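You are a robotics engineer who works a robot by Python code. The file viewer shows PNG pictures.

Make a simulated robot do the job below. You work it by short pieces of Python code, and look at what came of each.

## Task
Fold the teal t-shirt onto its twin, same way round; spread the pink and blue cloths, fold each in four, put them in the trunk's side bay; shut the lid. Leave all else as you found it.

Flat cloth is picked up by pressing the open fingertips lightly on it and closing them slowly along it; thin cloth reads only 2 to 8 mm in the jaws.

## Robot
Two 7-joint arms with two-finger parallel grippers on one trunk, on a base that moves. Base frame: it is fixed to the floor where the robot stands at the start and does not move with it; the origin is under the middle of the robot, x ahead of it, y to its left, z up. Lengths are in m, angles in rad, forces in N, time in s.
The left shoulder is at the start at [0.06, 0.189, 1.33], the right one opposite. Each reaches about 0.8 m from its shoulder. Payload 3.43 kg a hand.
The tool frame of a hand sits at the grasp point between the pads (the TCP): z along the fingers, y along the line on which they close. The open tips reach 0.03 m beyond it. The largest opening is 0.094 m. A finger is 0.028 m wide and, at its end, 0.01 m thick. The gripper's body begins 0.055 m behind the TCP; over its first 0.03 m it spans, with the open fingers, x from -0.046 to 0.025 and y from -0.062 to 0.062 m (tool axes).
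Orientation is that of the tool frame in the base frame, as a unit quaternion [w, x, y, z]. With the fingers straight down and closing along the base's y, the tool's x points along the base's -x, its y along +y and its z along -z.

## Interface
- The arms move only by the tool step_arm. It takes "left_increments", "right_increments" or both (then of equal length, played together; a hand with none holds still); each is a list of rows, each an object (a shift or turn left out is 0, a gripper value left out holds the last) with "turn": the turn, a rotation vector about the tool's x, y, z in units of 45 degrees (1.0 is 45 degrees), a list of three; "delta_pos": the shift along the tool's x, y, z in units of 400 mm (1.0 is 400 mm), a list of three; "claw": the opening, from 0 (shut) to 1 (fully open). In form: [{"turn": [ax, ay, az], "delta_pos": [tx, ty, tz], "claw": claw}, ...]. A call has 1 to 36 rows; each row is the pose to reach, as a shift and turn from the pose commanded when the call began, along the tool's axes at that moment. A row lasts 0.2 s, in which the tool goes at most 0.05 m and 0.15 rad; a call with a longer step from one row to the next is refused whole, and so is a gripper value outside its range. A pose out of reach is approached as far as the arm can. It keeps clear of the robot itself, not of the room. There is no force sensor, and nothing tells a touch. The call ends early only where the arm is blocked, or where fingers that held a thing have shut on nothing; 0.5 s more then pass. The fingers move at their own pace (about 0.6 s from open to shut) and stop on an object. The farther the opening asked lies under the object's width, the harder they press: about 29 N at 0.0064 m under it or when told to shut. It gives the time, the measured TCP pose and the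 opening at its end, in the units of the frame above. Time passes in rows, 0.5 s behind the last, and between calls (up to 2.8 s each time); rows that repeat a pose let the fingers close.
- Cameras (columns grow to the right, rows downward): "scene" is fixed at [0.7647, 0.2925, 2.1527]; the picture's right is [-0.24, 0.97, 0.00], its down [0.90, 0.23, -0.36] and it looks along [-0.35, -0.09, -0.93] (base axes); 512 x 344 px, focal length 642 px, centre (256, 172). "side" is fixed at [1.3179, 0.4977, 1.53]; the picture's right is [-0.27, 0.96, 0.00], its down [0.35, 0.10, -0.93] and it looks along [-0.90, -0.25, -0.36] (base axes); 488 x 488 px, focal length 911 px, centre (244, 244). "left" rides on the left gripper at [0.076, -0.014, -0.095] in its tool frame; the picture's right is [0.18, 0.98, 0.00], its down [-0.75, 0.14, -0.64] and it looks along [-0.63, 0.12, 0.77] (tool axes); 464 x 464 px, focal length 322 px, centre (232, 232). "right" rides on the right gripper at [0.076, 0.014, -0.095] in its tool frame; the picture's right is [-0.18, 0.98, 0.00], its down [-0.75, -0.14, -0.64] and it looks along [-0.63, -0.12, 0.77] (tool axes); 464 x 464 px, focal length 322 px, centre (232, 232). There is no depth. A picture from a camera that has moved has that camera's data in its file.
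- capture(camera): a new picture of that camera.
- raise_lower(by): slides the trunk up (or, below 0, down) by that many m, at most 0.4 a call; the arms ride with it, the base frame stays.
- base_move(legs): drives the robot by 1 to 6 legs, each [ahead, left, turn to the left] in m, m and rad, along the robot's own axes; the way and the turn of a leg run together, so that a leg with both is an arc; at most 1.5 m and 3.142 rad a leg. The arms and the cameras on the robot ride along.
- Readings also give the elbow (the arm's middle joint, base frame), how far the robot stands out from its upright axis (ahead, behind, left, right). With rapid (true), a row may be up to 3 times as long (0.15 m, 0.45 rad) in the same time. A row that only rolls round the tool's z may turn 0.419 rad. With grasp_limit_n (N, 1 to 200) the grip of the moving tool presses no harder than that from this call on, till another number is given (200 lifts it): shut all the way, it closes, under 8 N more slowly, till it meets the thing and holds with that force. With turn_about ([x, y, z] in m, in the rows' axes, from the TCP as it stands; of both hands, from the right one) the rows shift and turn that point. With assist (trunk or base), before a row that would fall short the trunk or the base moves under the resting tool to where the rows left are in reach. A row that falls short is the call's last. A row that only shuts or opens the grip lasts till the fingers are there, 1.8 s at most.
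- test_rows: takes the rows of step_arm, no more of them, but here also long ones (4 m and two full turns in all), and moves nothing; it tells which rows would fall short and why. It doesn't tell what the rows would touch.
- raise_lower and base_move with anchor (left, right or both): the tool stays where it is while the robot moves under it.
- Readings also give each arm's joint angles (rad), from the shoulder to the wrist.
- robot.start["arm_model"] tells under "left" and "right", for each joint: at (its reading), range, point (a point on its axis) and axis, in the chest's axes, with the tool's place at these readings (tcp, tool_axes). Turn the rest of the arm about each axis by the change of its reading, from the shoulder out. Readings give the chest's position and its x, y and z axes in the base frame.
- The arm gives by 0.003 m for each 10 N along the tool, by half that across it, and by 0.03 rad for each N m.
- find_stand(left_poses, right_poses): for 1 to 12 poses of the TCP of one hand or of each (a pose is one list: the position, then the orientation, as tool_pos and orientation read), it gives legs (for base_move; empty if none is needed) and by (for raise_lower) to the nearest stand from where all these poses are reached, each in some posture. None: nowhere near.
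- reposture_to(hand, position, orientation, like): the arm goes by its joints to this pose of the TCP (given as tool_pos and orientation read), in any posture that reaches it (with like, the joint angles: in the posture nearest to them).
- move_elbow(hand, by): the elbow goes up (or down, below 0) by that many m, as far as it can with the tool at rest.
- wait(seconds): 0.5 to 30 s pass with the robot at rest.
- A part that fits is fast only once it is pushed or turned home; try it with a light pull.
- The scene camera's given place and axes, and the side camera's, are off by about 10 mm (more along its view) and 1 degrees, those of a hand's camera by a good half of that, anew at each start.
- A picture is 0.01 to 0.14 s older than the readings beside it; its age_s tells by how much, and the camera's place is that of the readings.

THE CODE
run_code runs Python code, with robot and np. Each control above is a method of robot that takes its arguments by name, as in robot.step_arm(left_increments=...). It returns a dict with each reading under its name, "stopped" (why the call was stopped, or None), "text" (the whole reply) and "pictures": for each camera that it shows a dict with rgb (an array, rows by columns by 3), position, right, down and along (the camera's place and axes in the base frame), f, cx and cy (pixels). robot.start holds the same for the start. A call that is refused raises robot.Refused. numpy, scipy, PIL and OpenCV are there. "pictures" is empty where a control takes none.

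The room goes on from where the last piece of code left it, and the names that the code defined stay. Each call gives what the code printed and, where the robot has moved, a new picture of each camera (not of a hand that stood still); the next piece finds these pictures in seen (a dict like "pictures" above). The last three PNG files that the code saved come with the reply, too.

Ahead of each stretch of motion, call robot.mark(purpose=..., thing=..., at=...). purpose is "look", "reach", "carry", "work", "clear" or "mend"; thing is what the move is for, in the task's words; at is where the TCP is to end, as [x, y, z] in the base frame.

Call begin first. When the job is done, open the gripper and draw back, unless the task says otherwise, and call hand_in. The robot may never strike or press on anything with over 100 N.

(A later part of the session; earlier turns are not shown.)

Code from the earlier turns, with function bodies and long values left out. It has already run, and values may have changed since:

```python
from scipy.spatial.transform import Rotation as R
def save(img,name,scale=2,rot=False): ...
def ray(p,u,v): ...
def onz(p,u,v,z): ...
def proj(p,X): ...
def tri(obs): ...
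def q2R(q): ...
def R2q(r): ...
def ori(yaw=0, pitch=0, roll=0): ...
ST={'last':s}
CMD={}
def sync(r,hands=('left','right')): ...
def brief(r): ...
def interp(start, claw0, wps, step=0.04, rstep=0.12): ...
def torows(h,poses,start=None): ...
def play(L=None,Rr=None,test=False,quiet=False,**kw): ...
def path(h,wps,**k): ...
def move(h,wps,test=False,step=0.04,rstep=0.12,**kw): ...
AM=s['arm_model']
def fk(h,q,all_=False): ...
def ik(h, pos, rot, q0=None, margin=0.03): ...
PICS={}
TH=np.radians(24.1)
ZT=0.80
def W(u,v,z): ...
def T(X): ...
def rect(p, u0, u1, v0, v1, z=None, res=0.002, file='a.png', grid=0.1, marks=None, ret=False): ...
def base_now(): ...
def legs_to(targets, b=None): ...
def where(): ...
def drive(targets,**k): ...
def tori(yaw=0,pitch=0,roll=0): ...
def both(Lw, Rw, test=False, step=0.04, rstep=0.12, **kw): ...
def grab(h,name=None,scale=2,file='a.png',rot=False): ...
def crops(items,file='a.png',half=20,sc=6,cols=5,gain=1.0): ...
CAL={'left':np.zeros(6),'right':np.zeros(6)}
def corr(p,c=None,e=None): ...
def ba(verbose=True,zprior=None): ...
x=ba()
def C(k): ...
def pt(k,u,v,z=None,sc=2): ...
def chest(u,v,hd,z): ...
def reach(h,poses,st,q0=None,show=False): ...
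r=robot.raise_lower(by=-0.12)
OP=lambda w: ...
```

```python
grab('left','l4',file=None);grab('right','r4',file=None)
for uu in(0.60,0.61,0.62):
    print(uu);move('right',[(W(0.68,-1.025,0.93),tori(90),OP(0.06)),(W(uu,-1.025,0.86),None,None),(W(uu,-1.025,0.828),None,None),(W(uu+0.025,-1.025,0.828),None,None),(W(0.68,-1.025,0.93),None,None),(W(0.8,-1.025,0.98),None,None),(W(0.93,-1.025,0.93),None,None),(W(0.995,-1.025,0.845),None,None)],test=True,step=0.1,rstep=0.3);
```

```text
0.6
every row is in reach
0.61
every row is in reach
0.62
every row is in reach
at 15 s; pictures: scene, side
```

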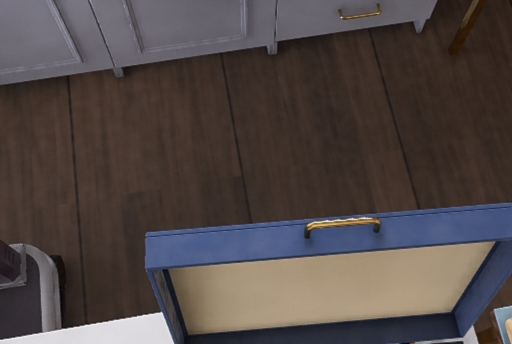

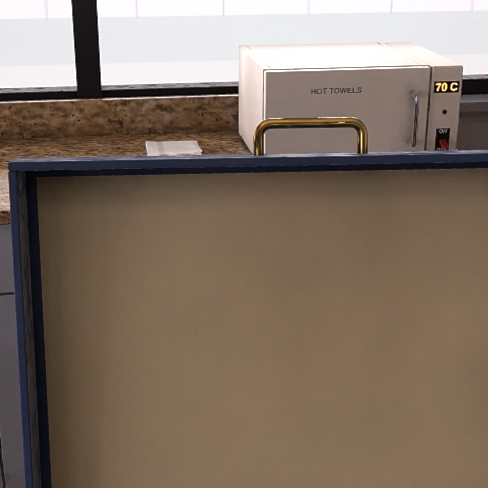

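```python
r=both([(W(0.74,-0.51,0.94),tori(90),OP(0.055)),(W(0.724,-0.527,0.865),None,None)],[(W(0.68,-1.025,0.93),tori(90),OP(0.06)),(W(0.605,-1.025,0.865),None,None)])
grab('left','l5',file=None);grab('right','r5',file=None);where()
def tips(h):
    r=ST['last'];p=np.array(r[h+'_tool_pos']);q=q2R(r[h+'_orientation']);w=r[h+'_grip_width']/2
    return [T(p+q.apply([sx*0.0135,sy*w,0.03])) for sx in(1,-1) for sy in(1,-1)]
rect(C('l5'),0.6,0.85,-0.62,-0.35,z=0.802,res=0.0004,grid=0.02,marks=tips('left'),file='a.png')
rect(C('r5'),0.5,0.78,-1.12,-0.8,z=0.802,res=0.0004,grid=0.02,marks=tips('right'),file='b.png')
```

```text
t 19.4 stopped None base [0.687, -0.5693, 0.412] chest z 1.2071
  left [0.8755, -0.1859, 0.8654] [0.001, 0.839, -0.545, 0.0] grip 0.0552 q [0.298, 0.796, 0.403, 2.051, -0.007, -0.108, 1.278] cmd [ 0.8761 -0.1854  0.865 ]
  right [0.9706, -0.6883, 0.8647] [0.001, 0.839, -0.544, 0.0] grip 0.0592 q [0.25, 0.452, 1.019, 2.086, 0.0, -0.415, -1.822] cmd [ 0.9708 -0.6886  0.865 ]
base u,v,hd [ 0.395 -0.8  ] -0.5 chest z 1.2071
  left uvz [ 0.7233 -0.5272  0.8654] grip 0.0552
  right uvz [ 0.6049 -1.0246  0.8647] grip 0.0592
at 19 s; pictures: scene, right, left, side, a.png, b.png
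```

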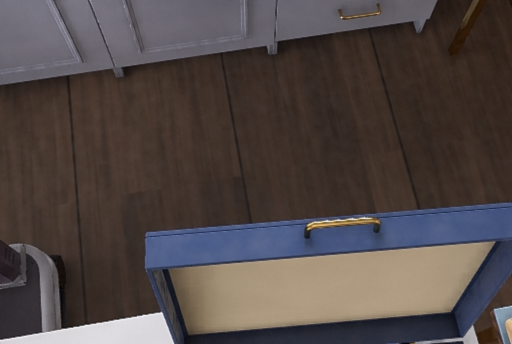

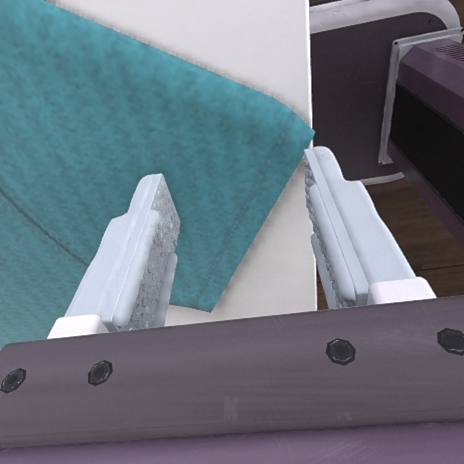

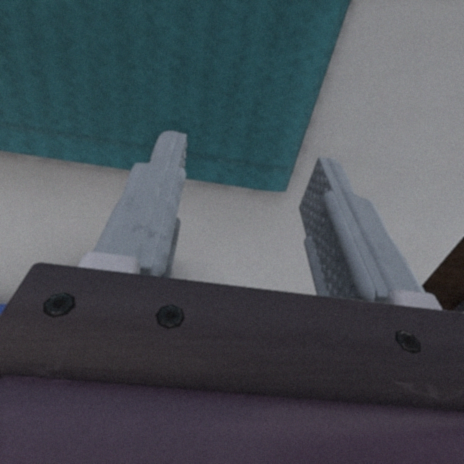

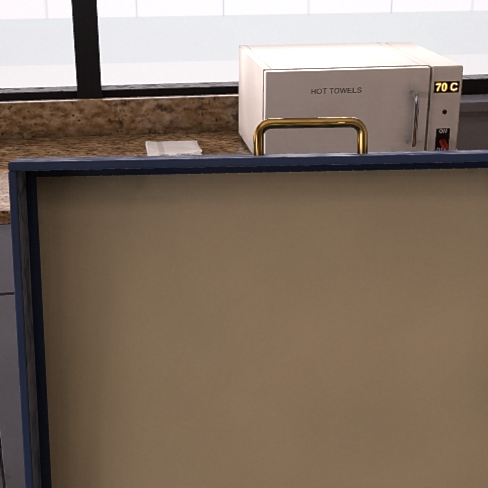

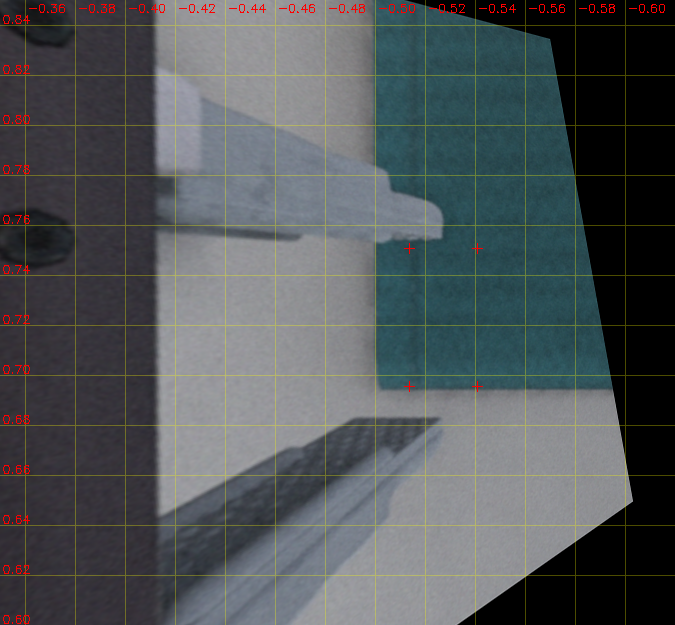

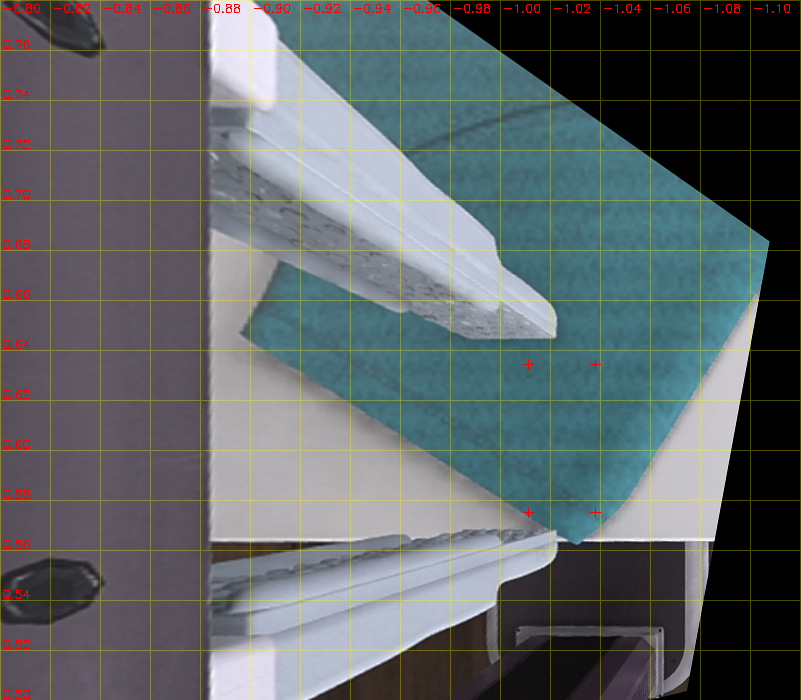

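```python
def dz():
    r=ST['last'];print('give (measured-commanded) uvz mm:',{h:(T(np.array(r[h+'_tool_pos'])-CMD[h][0])*1000).round(1).tolist() for h in('left','right')},'z',r['left_tool_pos'][2],r['right_tool_pos'][2],'grip',r['left_grip_width'],r['right_grip_width'])
r=both([(W(0.730,-0.525,0.84),None,None),(W(0.730,-0.525,0.829),None,None)],[(W(0.606,-1.031,0.84),None,None),(W(0.606,-1.031,0.829),None,None)],step=0.015,quiet=True);dz()
```

```text
give (measured-commanded) uvz mm: {'left': [-0.7, 0.4, 1.0], 'right': [-0.9, -0.1, 3.0]} z 0.83 0.832 grip 0.0552 0.0592
at 21 s; pictures: scene, right, left, side
```

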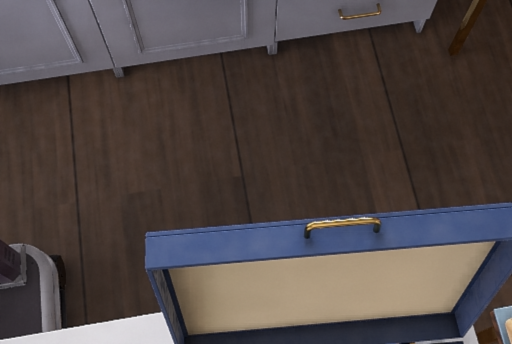

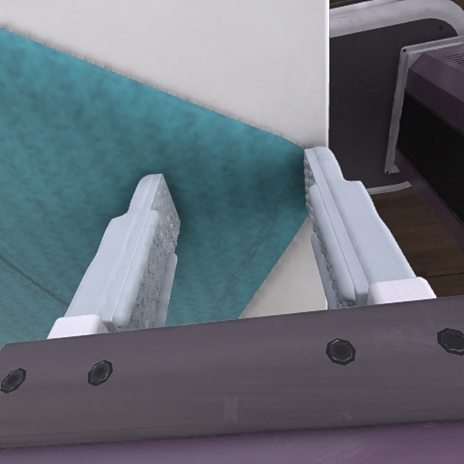

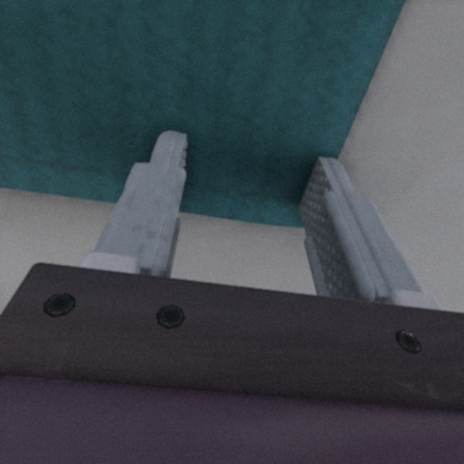

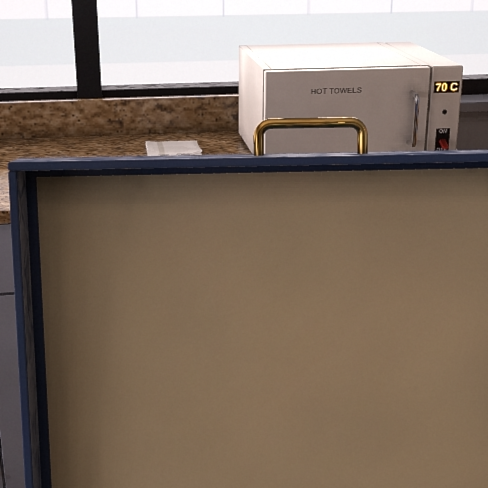

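```python
robot.mark(purpose='work',thing='teal t-shirt: pinch and fold the near side in',at=[float(x) for x in W(0.85,-0.525,0.845)])
r=both([(W(0.732,-0.525,0.8278),None,OP(0.051)),(W(0.7555,-0.525,0.8278),None,0.0,8),(None,None,0.0,2)],[(W(0.608,-1.031,0.8298),None,OP(0.056)),(W(0.634,-1.031,0.8298),None,0.0,8),(None,None,0.0,2)],step=0.015,quiet=True);dz()
```

```text
give (measured-commanded) uvz mm: {'left': [-0.5, -0.4, 0.8], 'right': [-1.2, -0.3, 2.2]} z 0.8286 0.832 grip 0.0052 0.0048
at 23 s; pictures: scene, right, left, side
```

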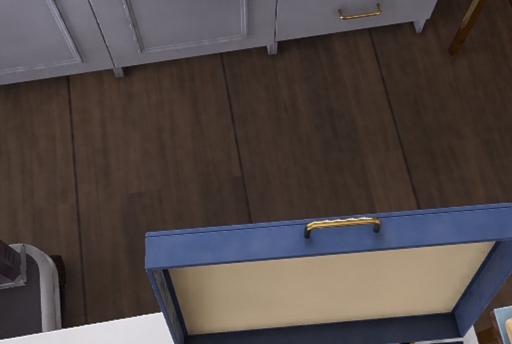

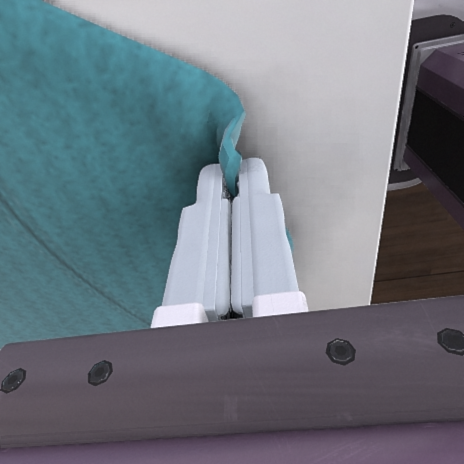

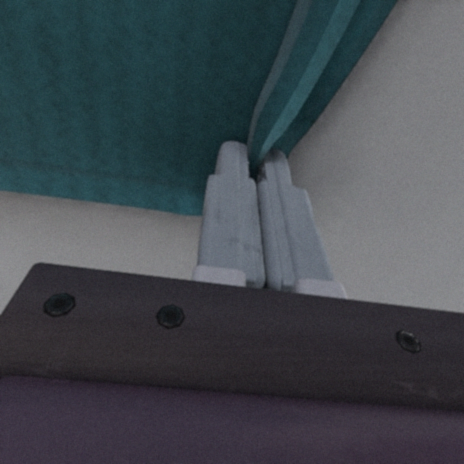

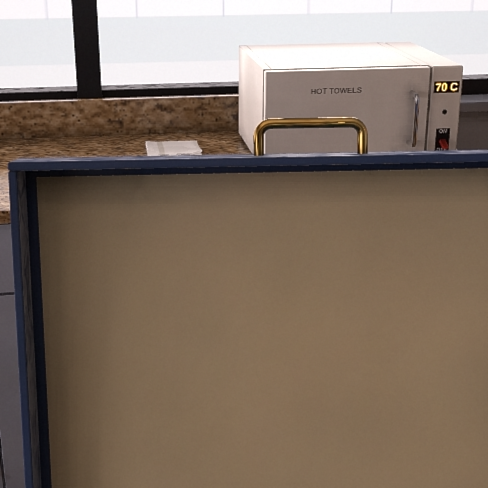

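```python
def tip2tcp(tip,rot): return np.array(tip)-rot.apply([0,0,0.03])
def arcL(n=18):
    L=[];Rr=[]
    for i in range(1,n+1):
        t=i/n;ph=np.pi*(3*t*t-2*t**3)*0.35+np.pi*t*0.65
        rl=tori(90,0,35*t);rr=tori(90,0,10*t)
        L.append((tip2tcp(W(0.805-0.049*np.cos(ph),-0.525,0.800+0.012*t+0.045*np.sin(ph)),rl),rl,0.0))
        Rr.append((tip2tcp(W(0.805-0.170*np.cos(ph),-1.031,0.802+0.014*t+0.15*np.sin(ph)),rr),rr,0.0))
    return L,Rr
L,Rr=arcL()
t=play(L,Rr,test=True)
if 'every row' in t['text']:
    r=play(L,Rr,quiet=True);dz()
    grab('left','l6',file='a.png');grab('right','r6',file='b.png')
```

```text
left hand would fall short: row 4, 5, 6, 7, 8, 9, 10, 11, 12, 13, 14, 15, 16, 17, 18 (row 4: joint 5 at its end (1 is at the shoulder); short by 0.011 m and 0.035 rad; no clear posture reaches the last pose from here; it does with the base 0.1 m ahead and 0.0 to the left; it does with the tool turned by [0.105, -0.244, 0.0] rad about the base axes; with assist the robot looks for a place from which the rows are in reach)
right hand would fall short: row 15, 16, 17, 18 (row 15: joint 6 at its end (1 is at the shoulder); short by 0.005 m and 0.0 rad; no clear posture reaches the last pose from here; it does with the base 0.1 m ahead and 0.0 to the left; it does with the tool turned by [0.105, -0.244, 0.0] rad about the base axes; with assist the robot looks for a place from which the rows are in reach)
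at 24 s; pictures: scene, side
```

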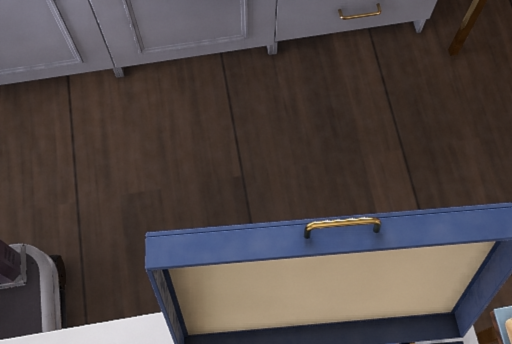

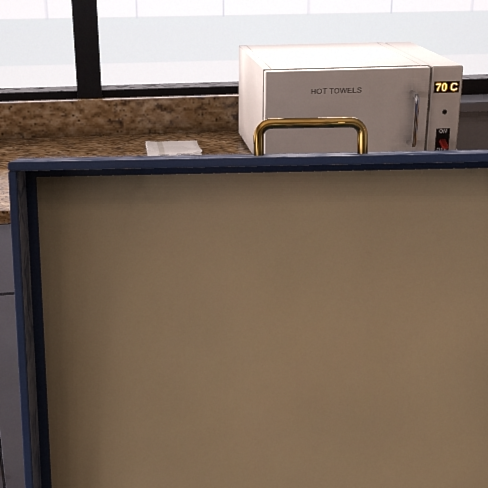

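```python
def shoulder(h):
    r=ST['last'];A=np.array(r['chest axes']);return np.array(r['chest position'])+A.T@np.array(AM[h]['point'][1])
def lean(h,tip,deg,base_rot):
    # deg>0: fingers point away from the shoulder, in the arm's plane
    d=np.array(tip)-shoulder(h);d[2]=0;d/=np.linalg.norm(d)
    ax=np.cross([0,0,-1],d)
    return R.from_rotvec(ax*np.radians(deg))*base_rot
def arcL(n=18,al=-18,ar=-4):
    L=[];Rr=[]
    for i in range(1,n+1):
        t=i/n;ph=np.pi*(3*t*t-2*t**3)*0.35+np.pi*t*0.65
        a=W(0.805-0.049*np.cos(ph),-0.525,0.800+0.012*t+0.045*np.sin(ph));rl=lean('left',a,al*t,tori(90))
        b=W(0.805-0.170*np.cos(ph),-1.031,0.802+0.014*t+0.15*np.sin(ph));rr=lean('right',b,ar*t**3,tori(90))
        L.append((tip2tcp(a,rl),rl,0.0));Rr.append((tip2tcp(b,rr),rr,0.0))
    return L,Rr
for al,ar in[(-20,-5),(-17,-3),(-14,0)]:
    L,Rr=arcL(18,al,ar);t=play(L,Rr,test=True)
    if 'every row' in t['text']:
        print(al,ar);r=play(L,Rr);dz()
        grab('left','l6',file='a.png');grab('right','r6',file='b.png');break
```

```text
every row is in reach
-20 -5
t 27.7 stopped None base [0.687, -0.5693, 0.412] chest z 1.2104
  left [1.0023, -0.1245, 0.841] [0.162, 0.827, -0.535, -0.061] grip 0.0048 q [0.209, 1.312, 0.052, 1.239, 0.002, 0.881, 1.363] cmd [ 1.0022 -0.1245  0.8402]
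  right [1.3134, -0.5425, 0.8448] [0.036, 0.839, -0.542, -0.027] grip 0.0048 q [0.086, 1.487, -0.061, 0.909, 0.0, 0.895, -1.66] cmd [ 1.3135 -0.5421  0.8459]
give (measured-commanded) uvz mm: {'left': [0.1, -0.1, 0.8], 'right': [-0.2, -0.3, -1.1]} z 0.841 0.8448 grip 0.0048 0.0048
at 28 s; pictures: scene, right, left, side, a.png, b.png
```

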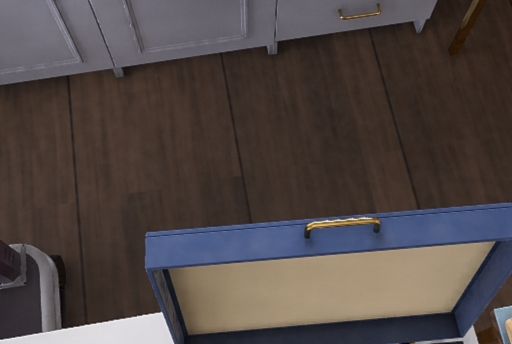

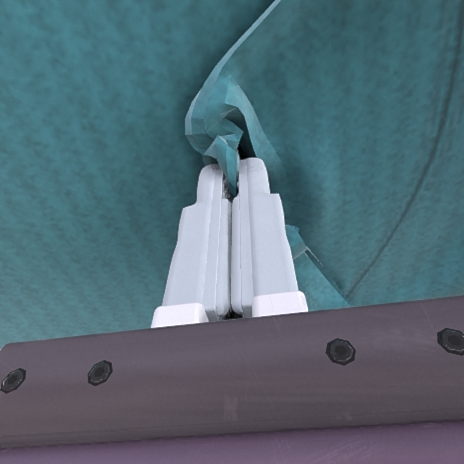

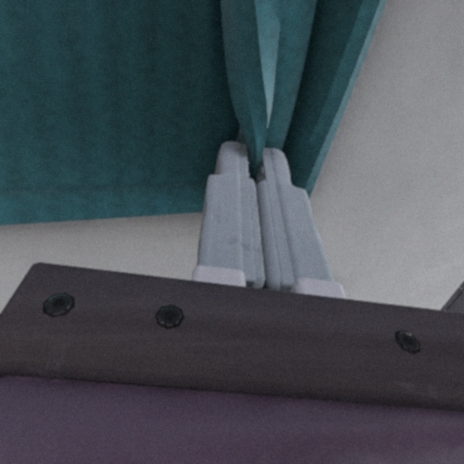

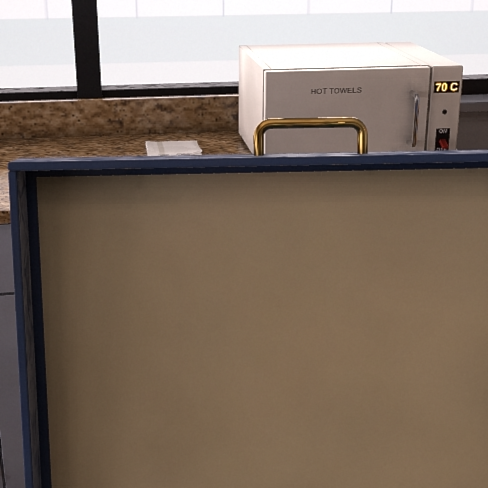

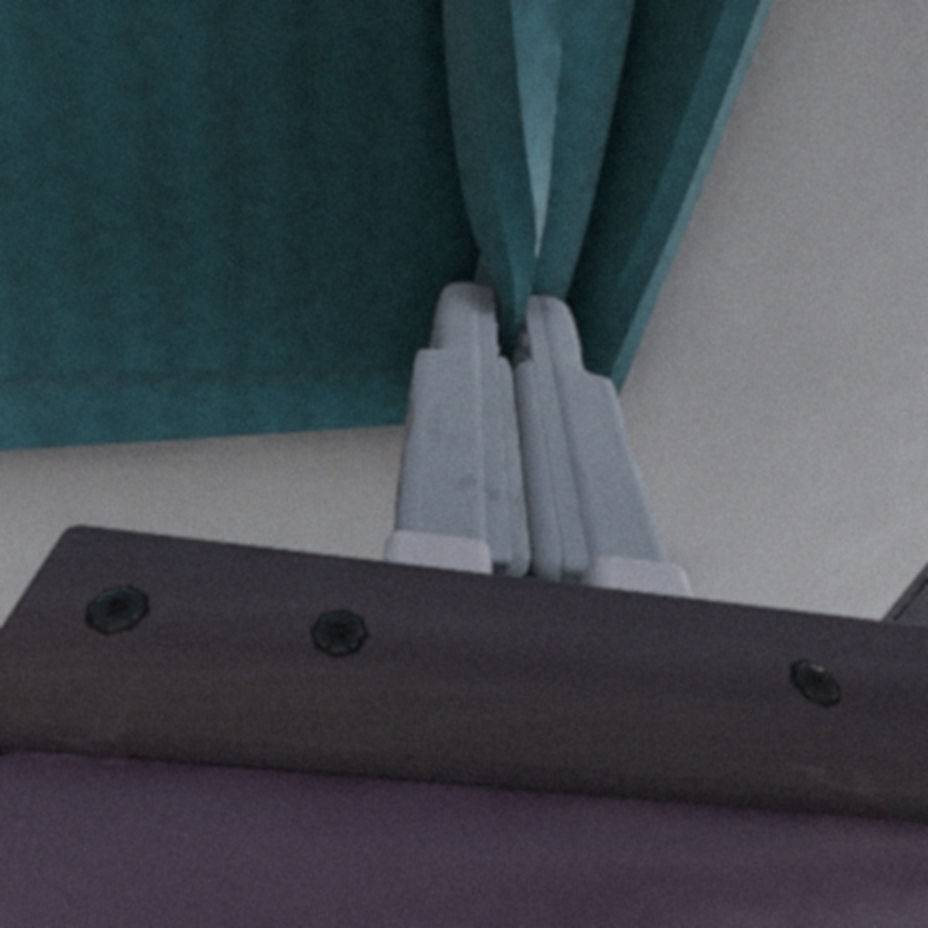

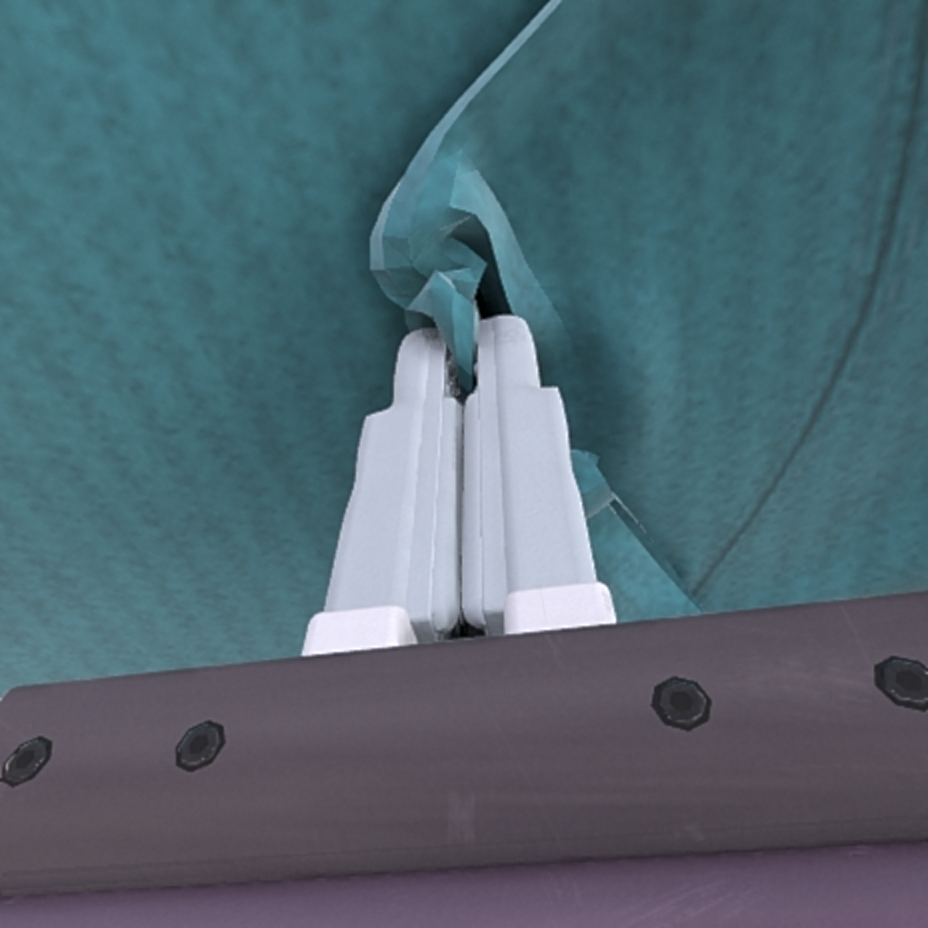

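```python
print('fold edge at hem',pt('l6',622,390,0.805),pt('l6',772,0,0.805))
robot.mark(purpose='clear',thing='teal t-shirt',at=[float(x) for x in W(0.80,-0.60,1.10)])
Lw=[(W(0.882,-0.525,0.845),tori(90),OP(0.05),4),(W(0.925,-0.525,0.847),None,None,3),(W(0.93,-0.53,0.90),None,OP(0.07)),(W(0.85,-0.72,1.10),tori(90,0),1.0)]
Rw=[(W(1.0,-1.031,0.847),tori(90),OP(0.05),4),(tip2tcp(W(1.04,-1.031,0.822),lean('right',W(1.04,-1.031,0.82),10,tori(90))),lean('right',W(1.04,-1.031,0.82),10,tori(90)),None,3),(W(1.02,-1.04,0.90),None,OP(0.07)),(W(0.85,-1.15,1.10),tori(90,0),1.0)]
t=both(Lw,Rw,test=True)
if 'every row' in t['text']:
    r=both(Lw,Rw);grab('left','l7',file=None);grab('right','r7',file='a.png')
    rect(C('r7'),0.55,1.35,-1.3,-0.4,z=0.805,res=0.001,file='b.png');rect(C('l7'),0.55,1.35,-0.9,-0.1,z=0.805,res=0.001,file='c.png')
```

```text
fold edge at hem [ 0.809 -0.508  0.805] [ 0.807 -0.596  0.805]
every row is in reach
t 32.7 stopped None base [0.687, -0.5693, 0.412] chest z 1.2102
  left [1.0706, -0.3113, 1.0998] [-0.001, 0.84, -0.542, 0.0] grip 0.094 q [-0.276, 0.492, 0.059, 1.78, 0.0, 0.806, 1.85] cmd [ 1.0699 -0.3102  1.1   ]
  right [1.2463, -0.704, 1.0986] [0.0, 0.839, -0.544, -0.002] grip 0.094 q [0.396, 0.548, 0.049, 1.698, 0.003, 0.848, -1.97] cmd [ 1.2455 -0.7027  1.1   ]
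at 33 s; pictures: scene, right, left, side, a.png, b.png, c.png
```

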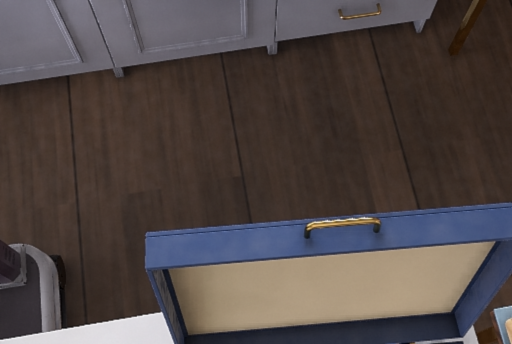

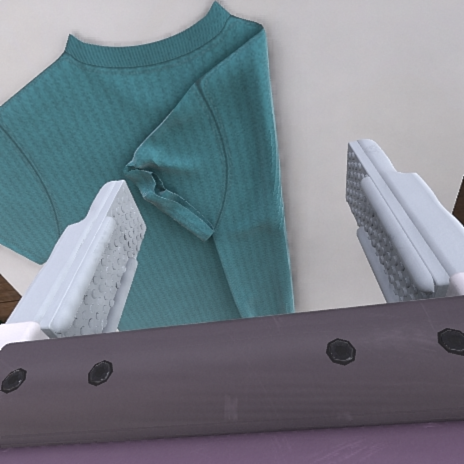

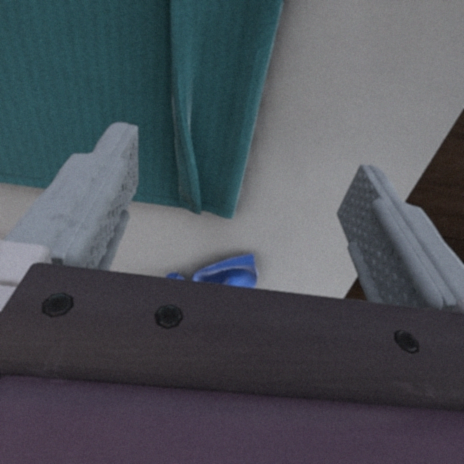

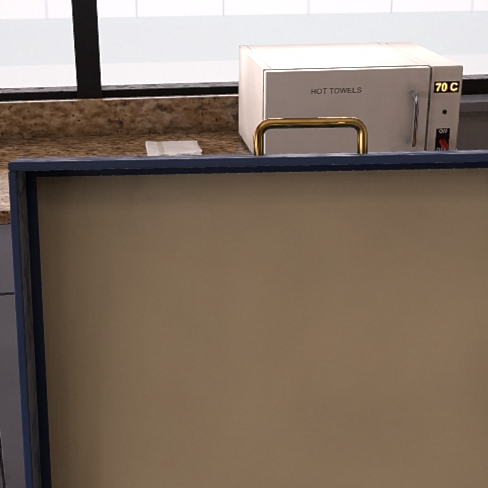

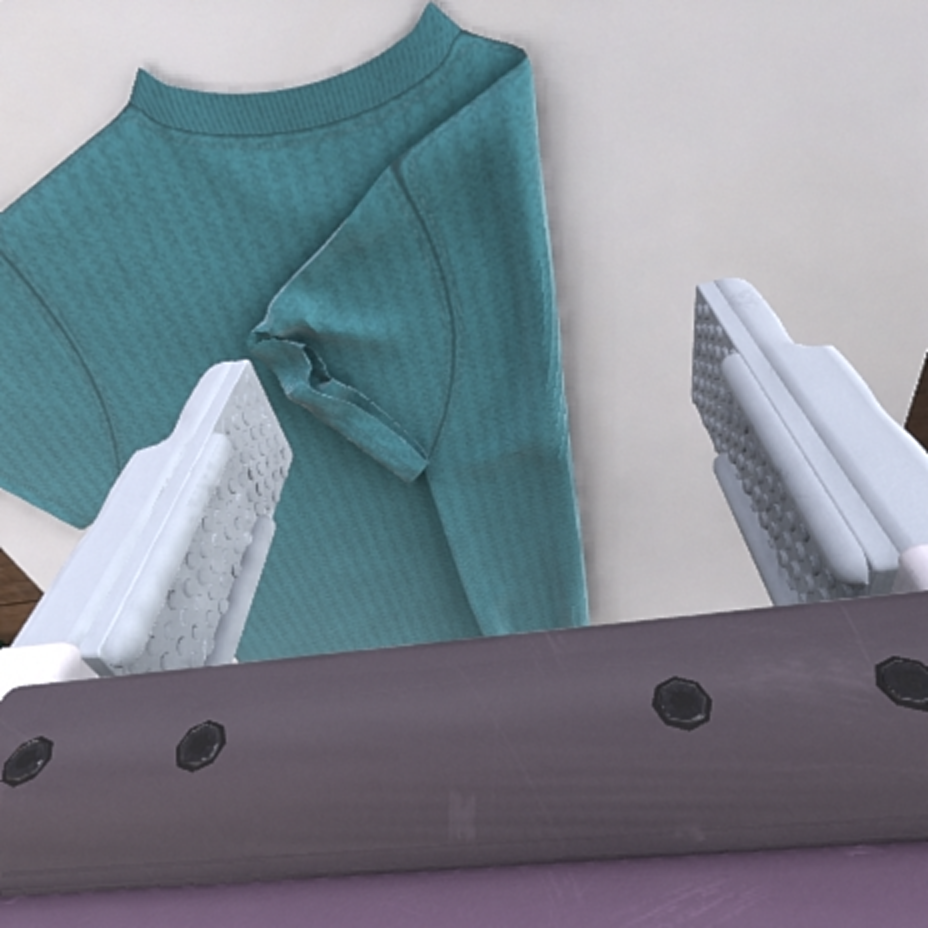

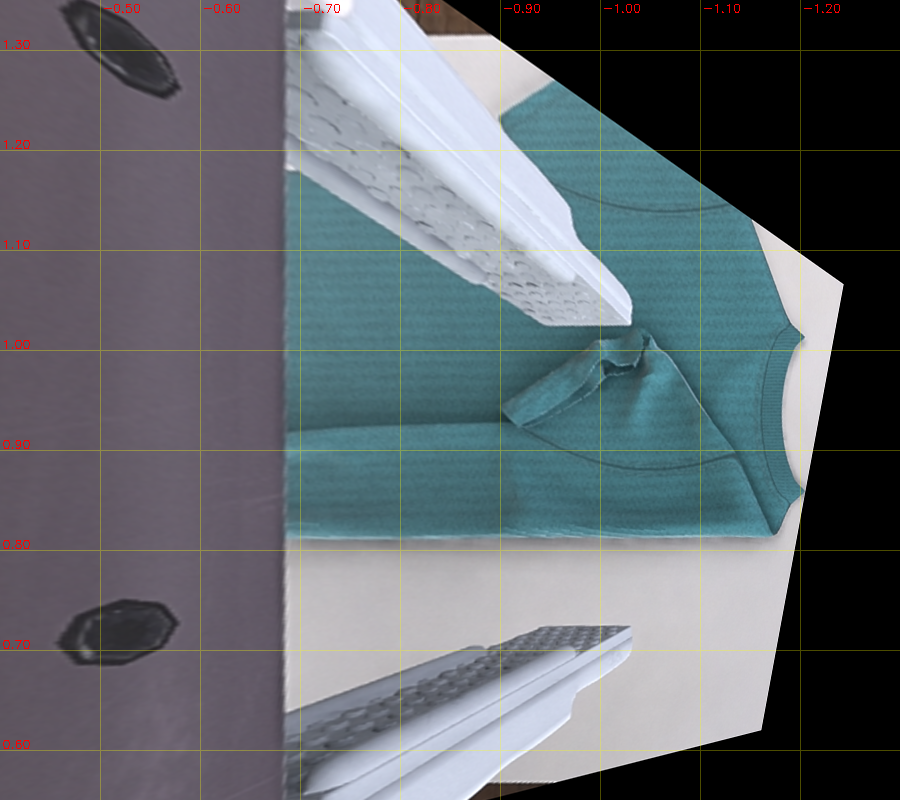

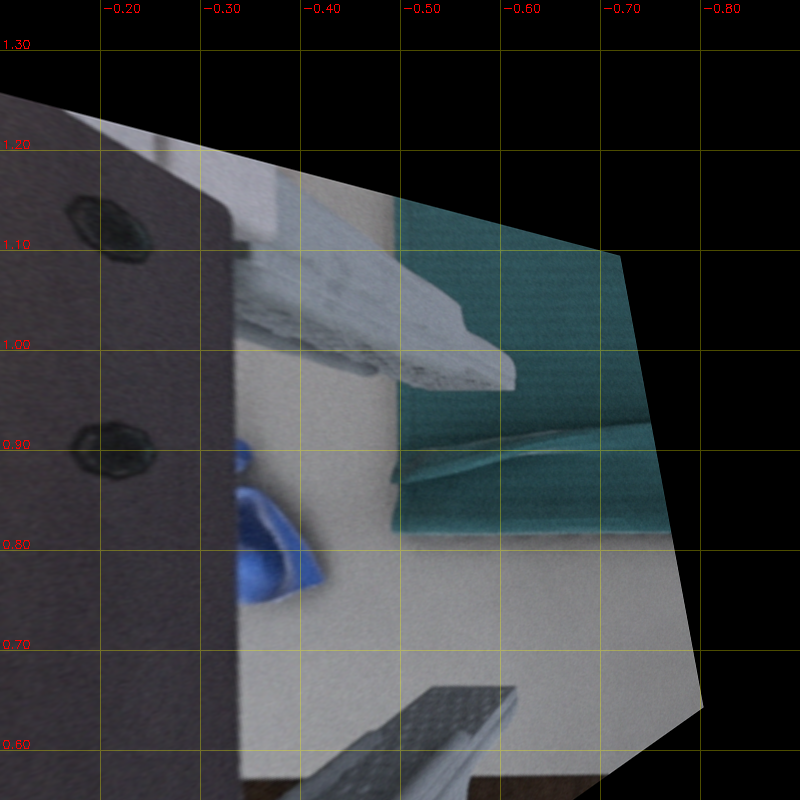

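```python
robot.mark(purpose='work',thing='teal t-shirt: smooth the curled cuff and hem corner',at=[float(x) for x in W(0.945,-0.53,0.837)])
def TP(h,u,v,z,yaw,ln=0):
    tip=W(u,v,z);rot=lean(h,tip,ln,tori(yaw));return tip2tcp(tip,rot),rot
Lw=[TP('left',0.852,-0.53,0.84,90)+(0.0,),TP('left',0.856,-0.53,0.807,90)+(0.0,3),TP('left',0.945,-0.53,0.807,90)+(0.0,6),TP('left',0.95,-0.54,0.85,90)+(0.0,),(W(0.88,-0.70,1.06),tori(90),1.0)]
Rw=[TP('right',0.95,-0.995,0.845,122,3)+(OP(0.03),),TP('right',0.955,-0.992,0.811,122,3)+(OP(0.03),3),TP('right',1.035,-0.945,0.811,122,10)+(OP(0.03),6),TP('right',1.03,-0.95,0.85,122,10)+(OP(0.03),),(W(0.90,-1.12,1.08),tori(90),1.0)]
t=both(Lw,Rw,test=True)
if 'every row' in t['text']:
    r=both(Lw[:3],Rw[:3],quiet=True);dz()
    grab('left','l8',file='a.png');grab('right','r8',file='b.png')
```

```text
every row is in reach
give (measured-commanded) uvz mm: {'left': [-0.3, 0.2, -0.2], 'right': [-0.3, 0.0, -1.0]} z 0.8368 0.8395 grip 0.0 0.03
at 37 s; pictures: scene, right, left, side, a.png, b.png
```

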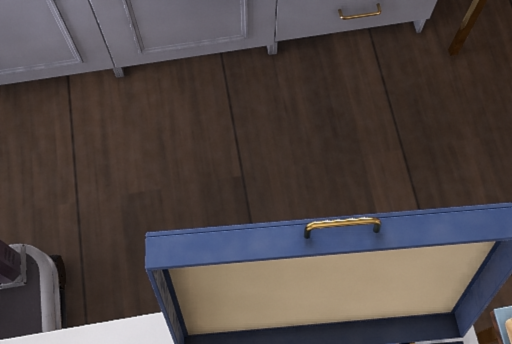

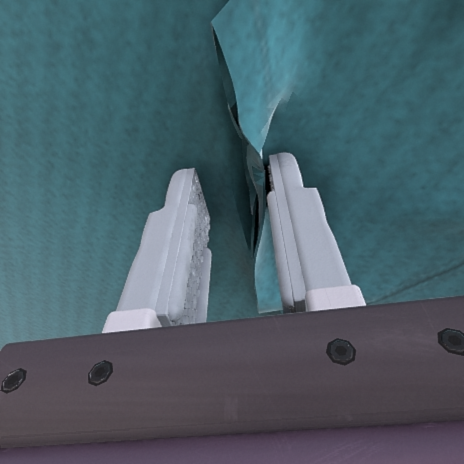

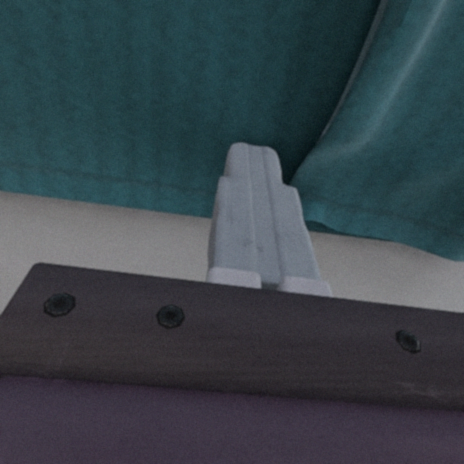

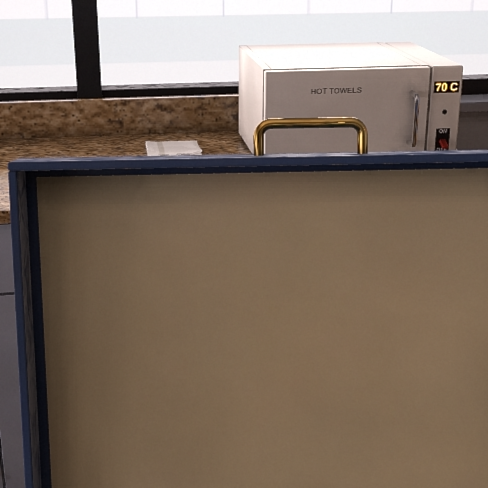

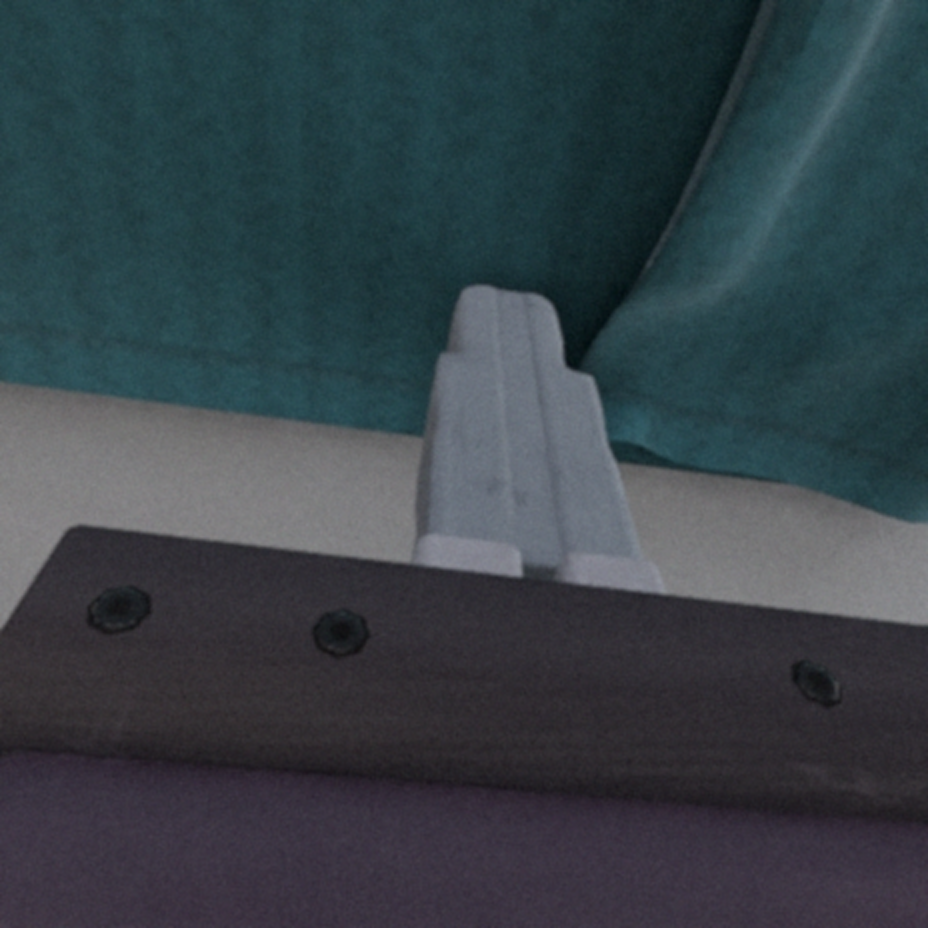

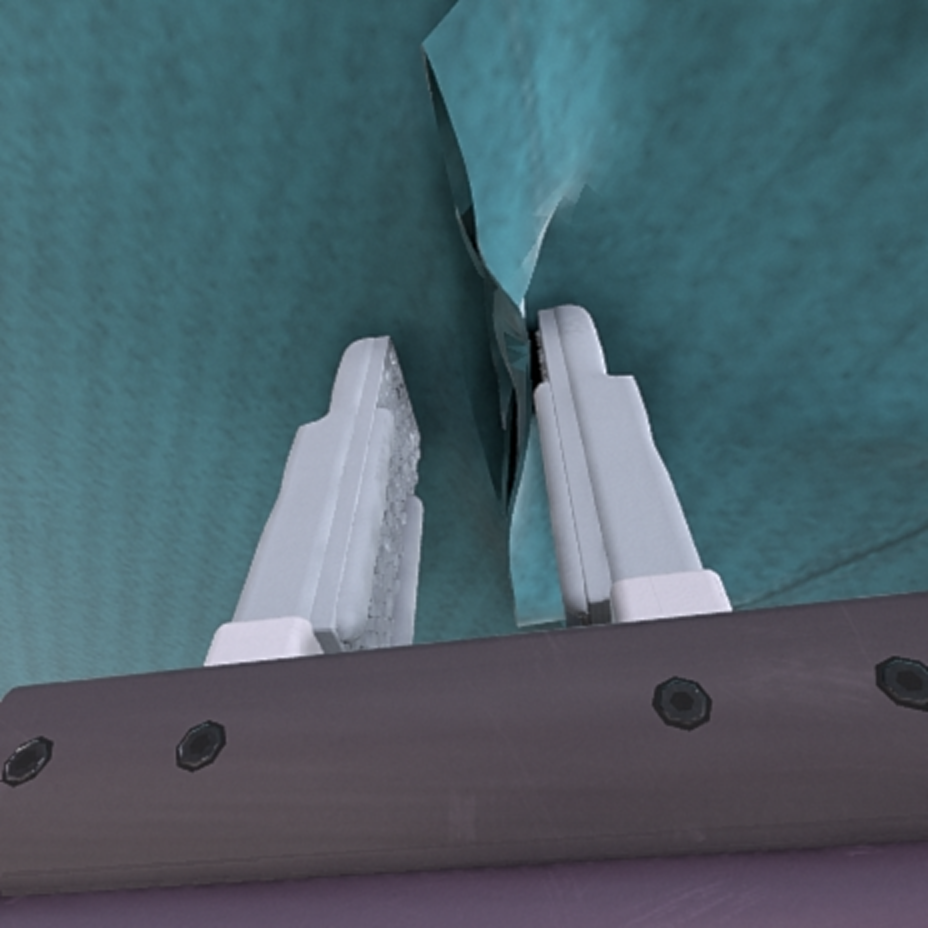

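```python
robot.mark(purpose='clear',thing='teal t-shirt',at=[float(x) for x in W(0.80,-1.15,1.10)])
Lw=[TP('left',0.95,-0.535,0.83,90)+(0.0,),(W(0.90,-0.60,0.96),tori(90),0.6),(W(0.85,-0.70,1.08),tori(90),1.0)]
Rw=[TP('right',1.048,-0.937,0.82,122,13)+(OP(0.03),2),(W(0.98,-1.0,0.96),tori(105),0.7),(W(0.90,-1.12,1.08),tori(80),1.0)]
r=both(Lw,Rw,quiet=True,rstep=0.14)
grab('left','l9',file=None);grab('right','r9',file=None)
rect(C('r9'),0.7,1.25,-1.25,-0.6,z=0.805,res=0.001,file='b.png');rect(C('l9'),0.7,1.25,-0.9,-0.3,z=0.805,res=0.001,file='c.png')
robot.mark(purpose='look',thing='way round the table',at=[float(x) for x in W(0.72,-1.12,1.15)])
Lw=[(W(0.80,-0.62,1.11),tori(20),1.0),(W(0.74,-0.60,1.12),tori(-50),1.0)]
Rw=[(W(0.80,-1.12,1.12),tori(5),1.0),(W(0.72,-1.14,1.16),tori(-75,18),1.0)]
t=both(Lw,Rw,test=True)
if 'every row' in t['text']:
    r=both(Lw,Rw,rstep=0.145);grab('right','r10',file='a.png',rot=True)
```

```text
every row is in reach
t 45.7 stopped None base [0.687, -0.5693, 0.412] chest z 1.2124
  left [0.9209, -0.2462, 1.1202] [0.0, 0.223, 0.975, 0.0] grip 0.094 q [0.031, 0.058, 0.227, 2.176, 0.002, 0.681, -0.901] cmd [ 0.9205 -0.2455  1.12  ]
  right [1.1219, -0.7479, 1.1598] [0.142, 0.426, 0.891, -0.067] grip 0.0936 q [0.36, -0.072, 0.229, 2.201, -0.433, 0.641, 1.283] cmd [ 1.1227 -0.7466  1.16  ]
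at 46 s; pictures: scene, right, left, side, b.png, c.png, a.png
```

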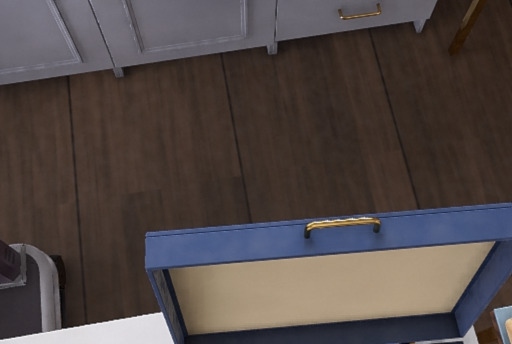

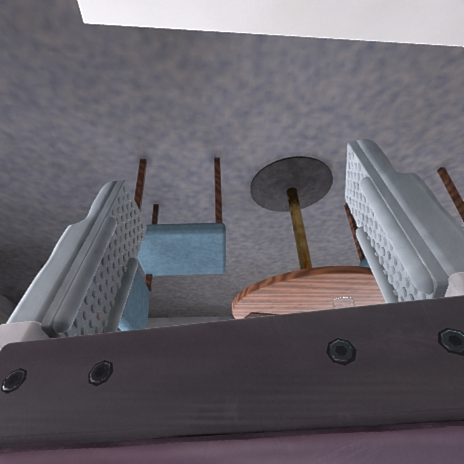

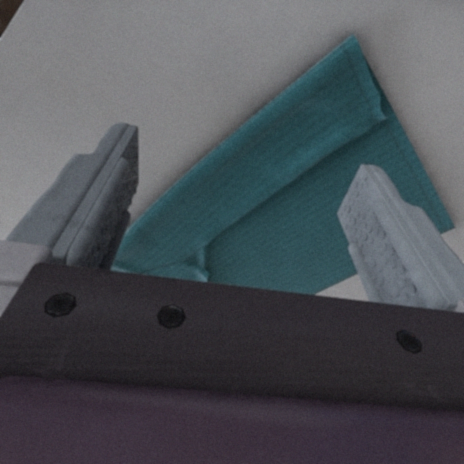

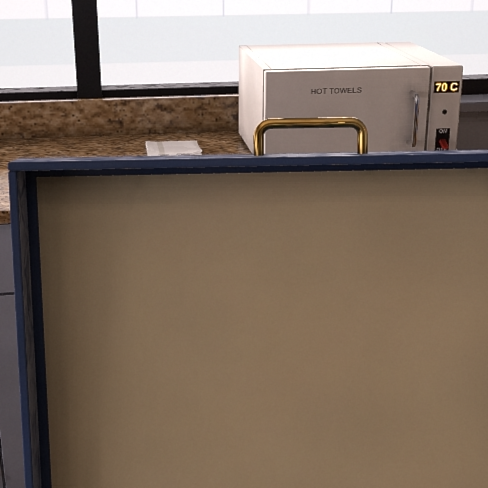

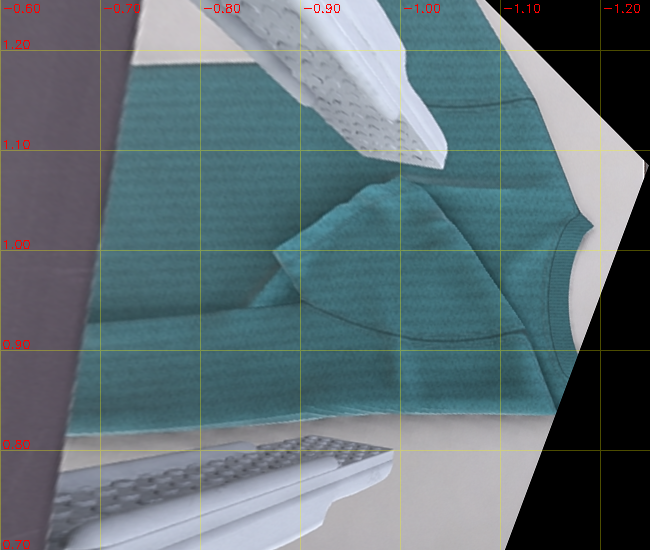

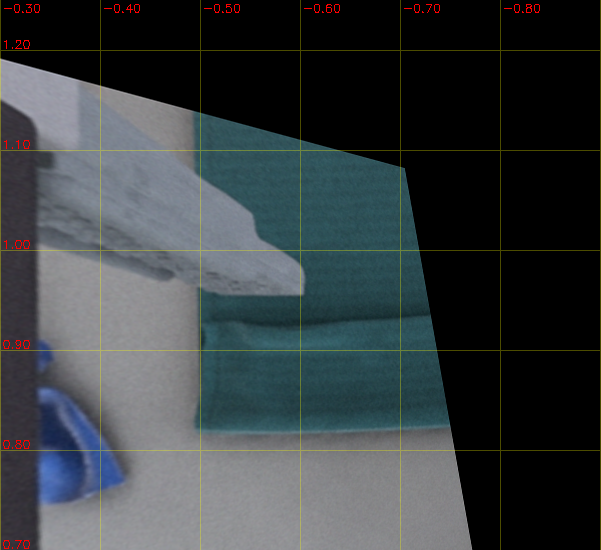

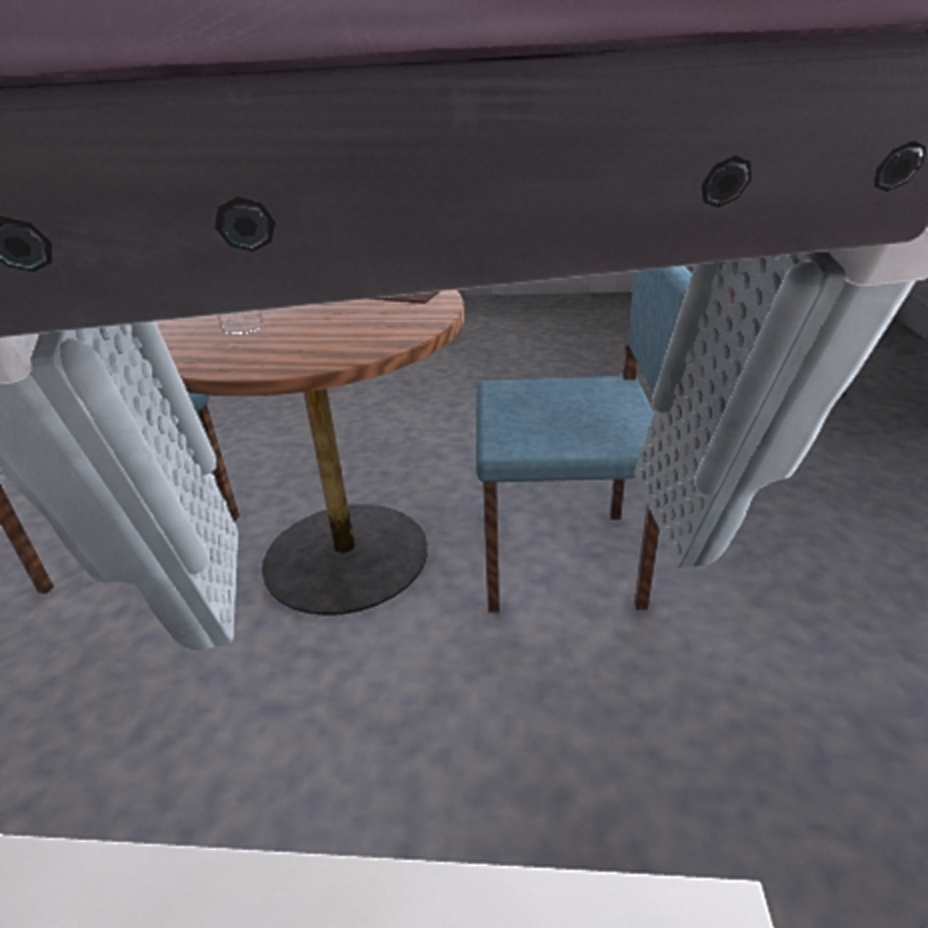

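```python
c=C('r10')
f=lambda u,v,z:T(onz(c,(928-u)/2,(928-v)/2,z)).round(2)
print('chair legs',f(494,610,0),f(643,607,0),f(45,592,0),'foot',f(335,613,0),f(343,550,0))
print('top edge',[f(u,v,0.72) for u,v in[(240,396),(180,390),(330,388),(460,330)]])
print('o1 round table',T(onz(C('o1'),30,245,0.72)).round(2))
rect(c,-0.6,2.4,-3.0,-1.0,z=0,res=0.004,grid=0.2,file='a.png')
rect(C('r2'),1.2,3.6,-2.6,0.6,z=0,res=0.004,grid=0.2,file='b.png')
print(ST['last']['stands out'])
```

```text
chair legs [ 0.79 -2.24  0.  ] [ 0.41 -2.27  0.  ] [ 2.07 -2.27  0.  ] foot [ 1.21 -2.22  0.  ] [ 1.25 -2.47  0.  ]
top edge [array([ 1.23, -2.05,  0.72]), array([ 1.35, -2.08,  0.72]), array([ 1.07, -2.08,  0.72]), array([ 0.85, -2.36,  0.72])]
o1 round table [ 1.1  -2.02  0.72]
[0.4, 0.26, 0.27, 0.38]
at 46 s; pictures: a.png, b.png
```

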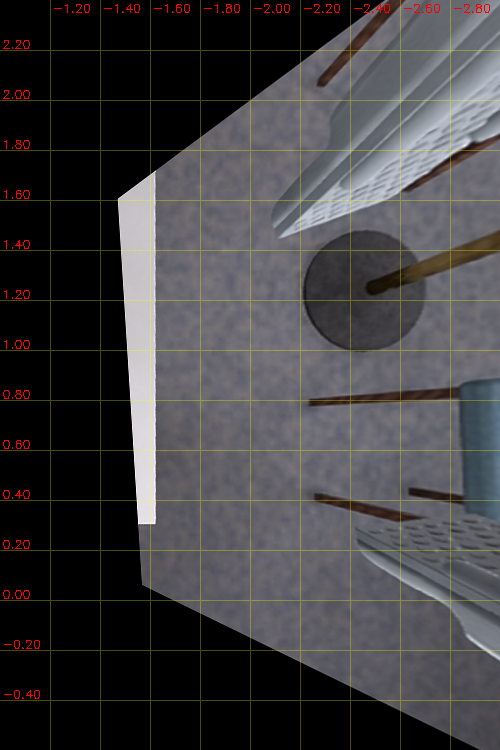

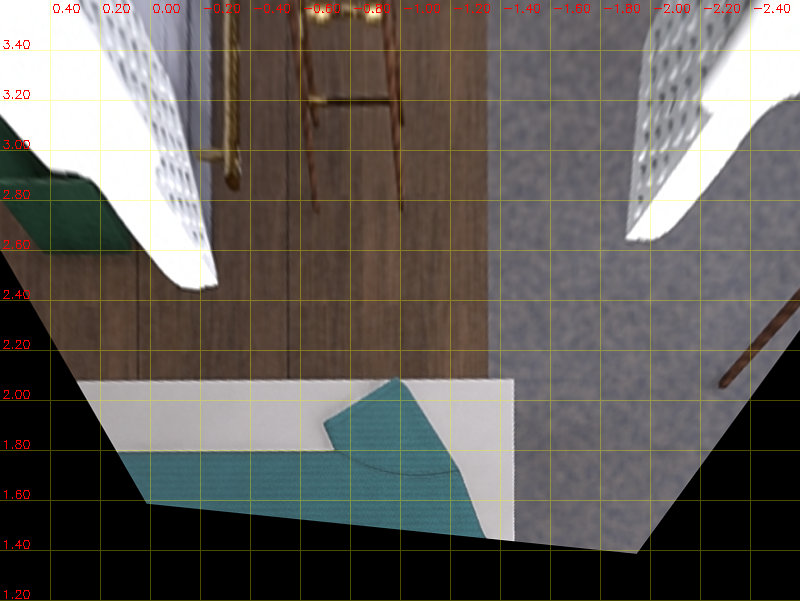

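```python
robot.mark(purpose='reach',thing='teal t-shirt, other sleeve and hem corner',at=[float(x) for x in W(1.18,-0.46,1.16)])
r=drive([(0.20,-1.15,0),(0.62,-1.60,90),(1.27,-1.60,90),(1.70,-1.17,180),(1.53,-0.80,180)])
grab('left','l11',file=None);grab('right','r11',file=None)
```

```text
[[-0.193 -0.351  0.009]
 [-0.024 -0.683  1.571]
 [-0.    -0.65   0.   ]
 [-0.    -0.675  1.571]
 [ 0.17  -0.37   0.   ]]
None
base u,v,hd [ 1.541 -0.814] -180.1 chest z 1.2123
  left uvz [ 1.1935 -1.0092  1.1206] grip 0.094
  right uvz [ 1.2164 -0.469   1.1594] grip 0.0936
at 62 s; pictures: scene, right, left, side
```

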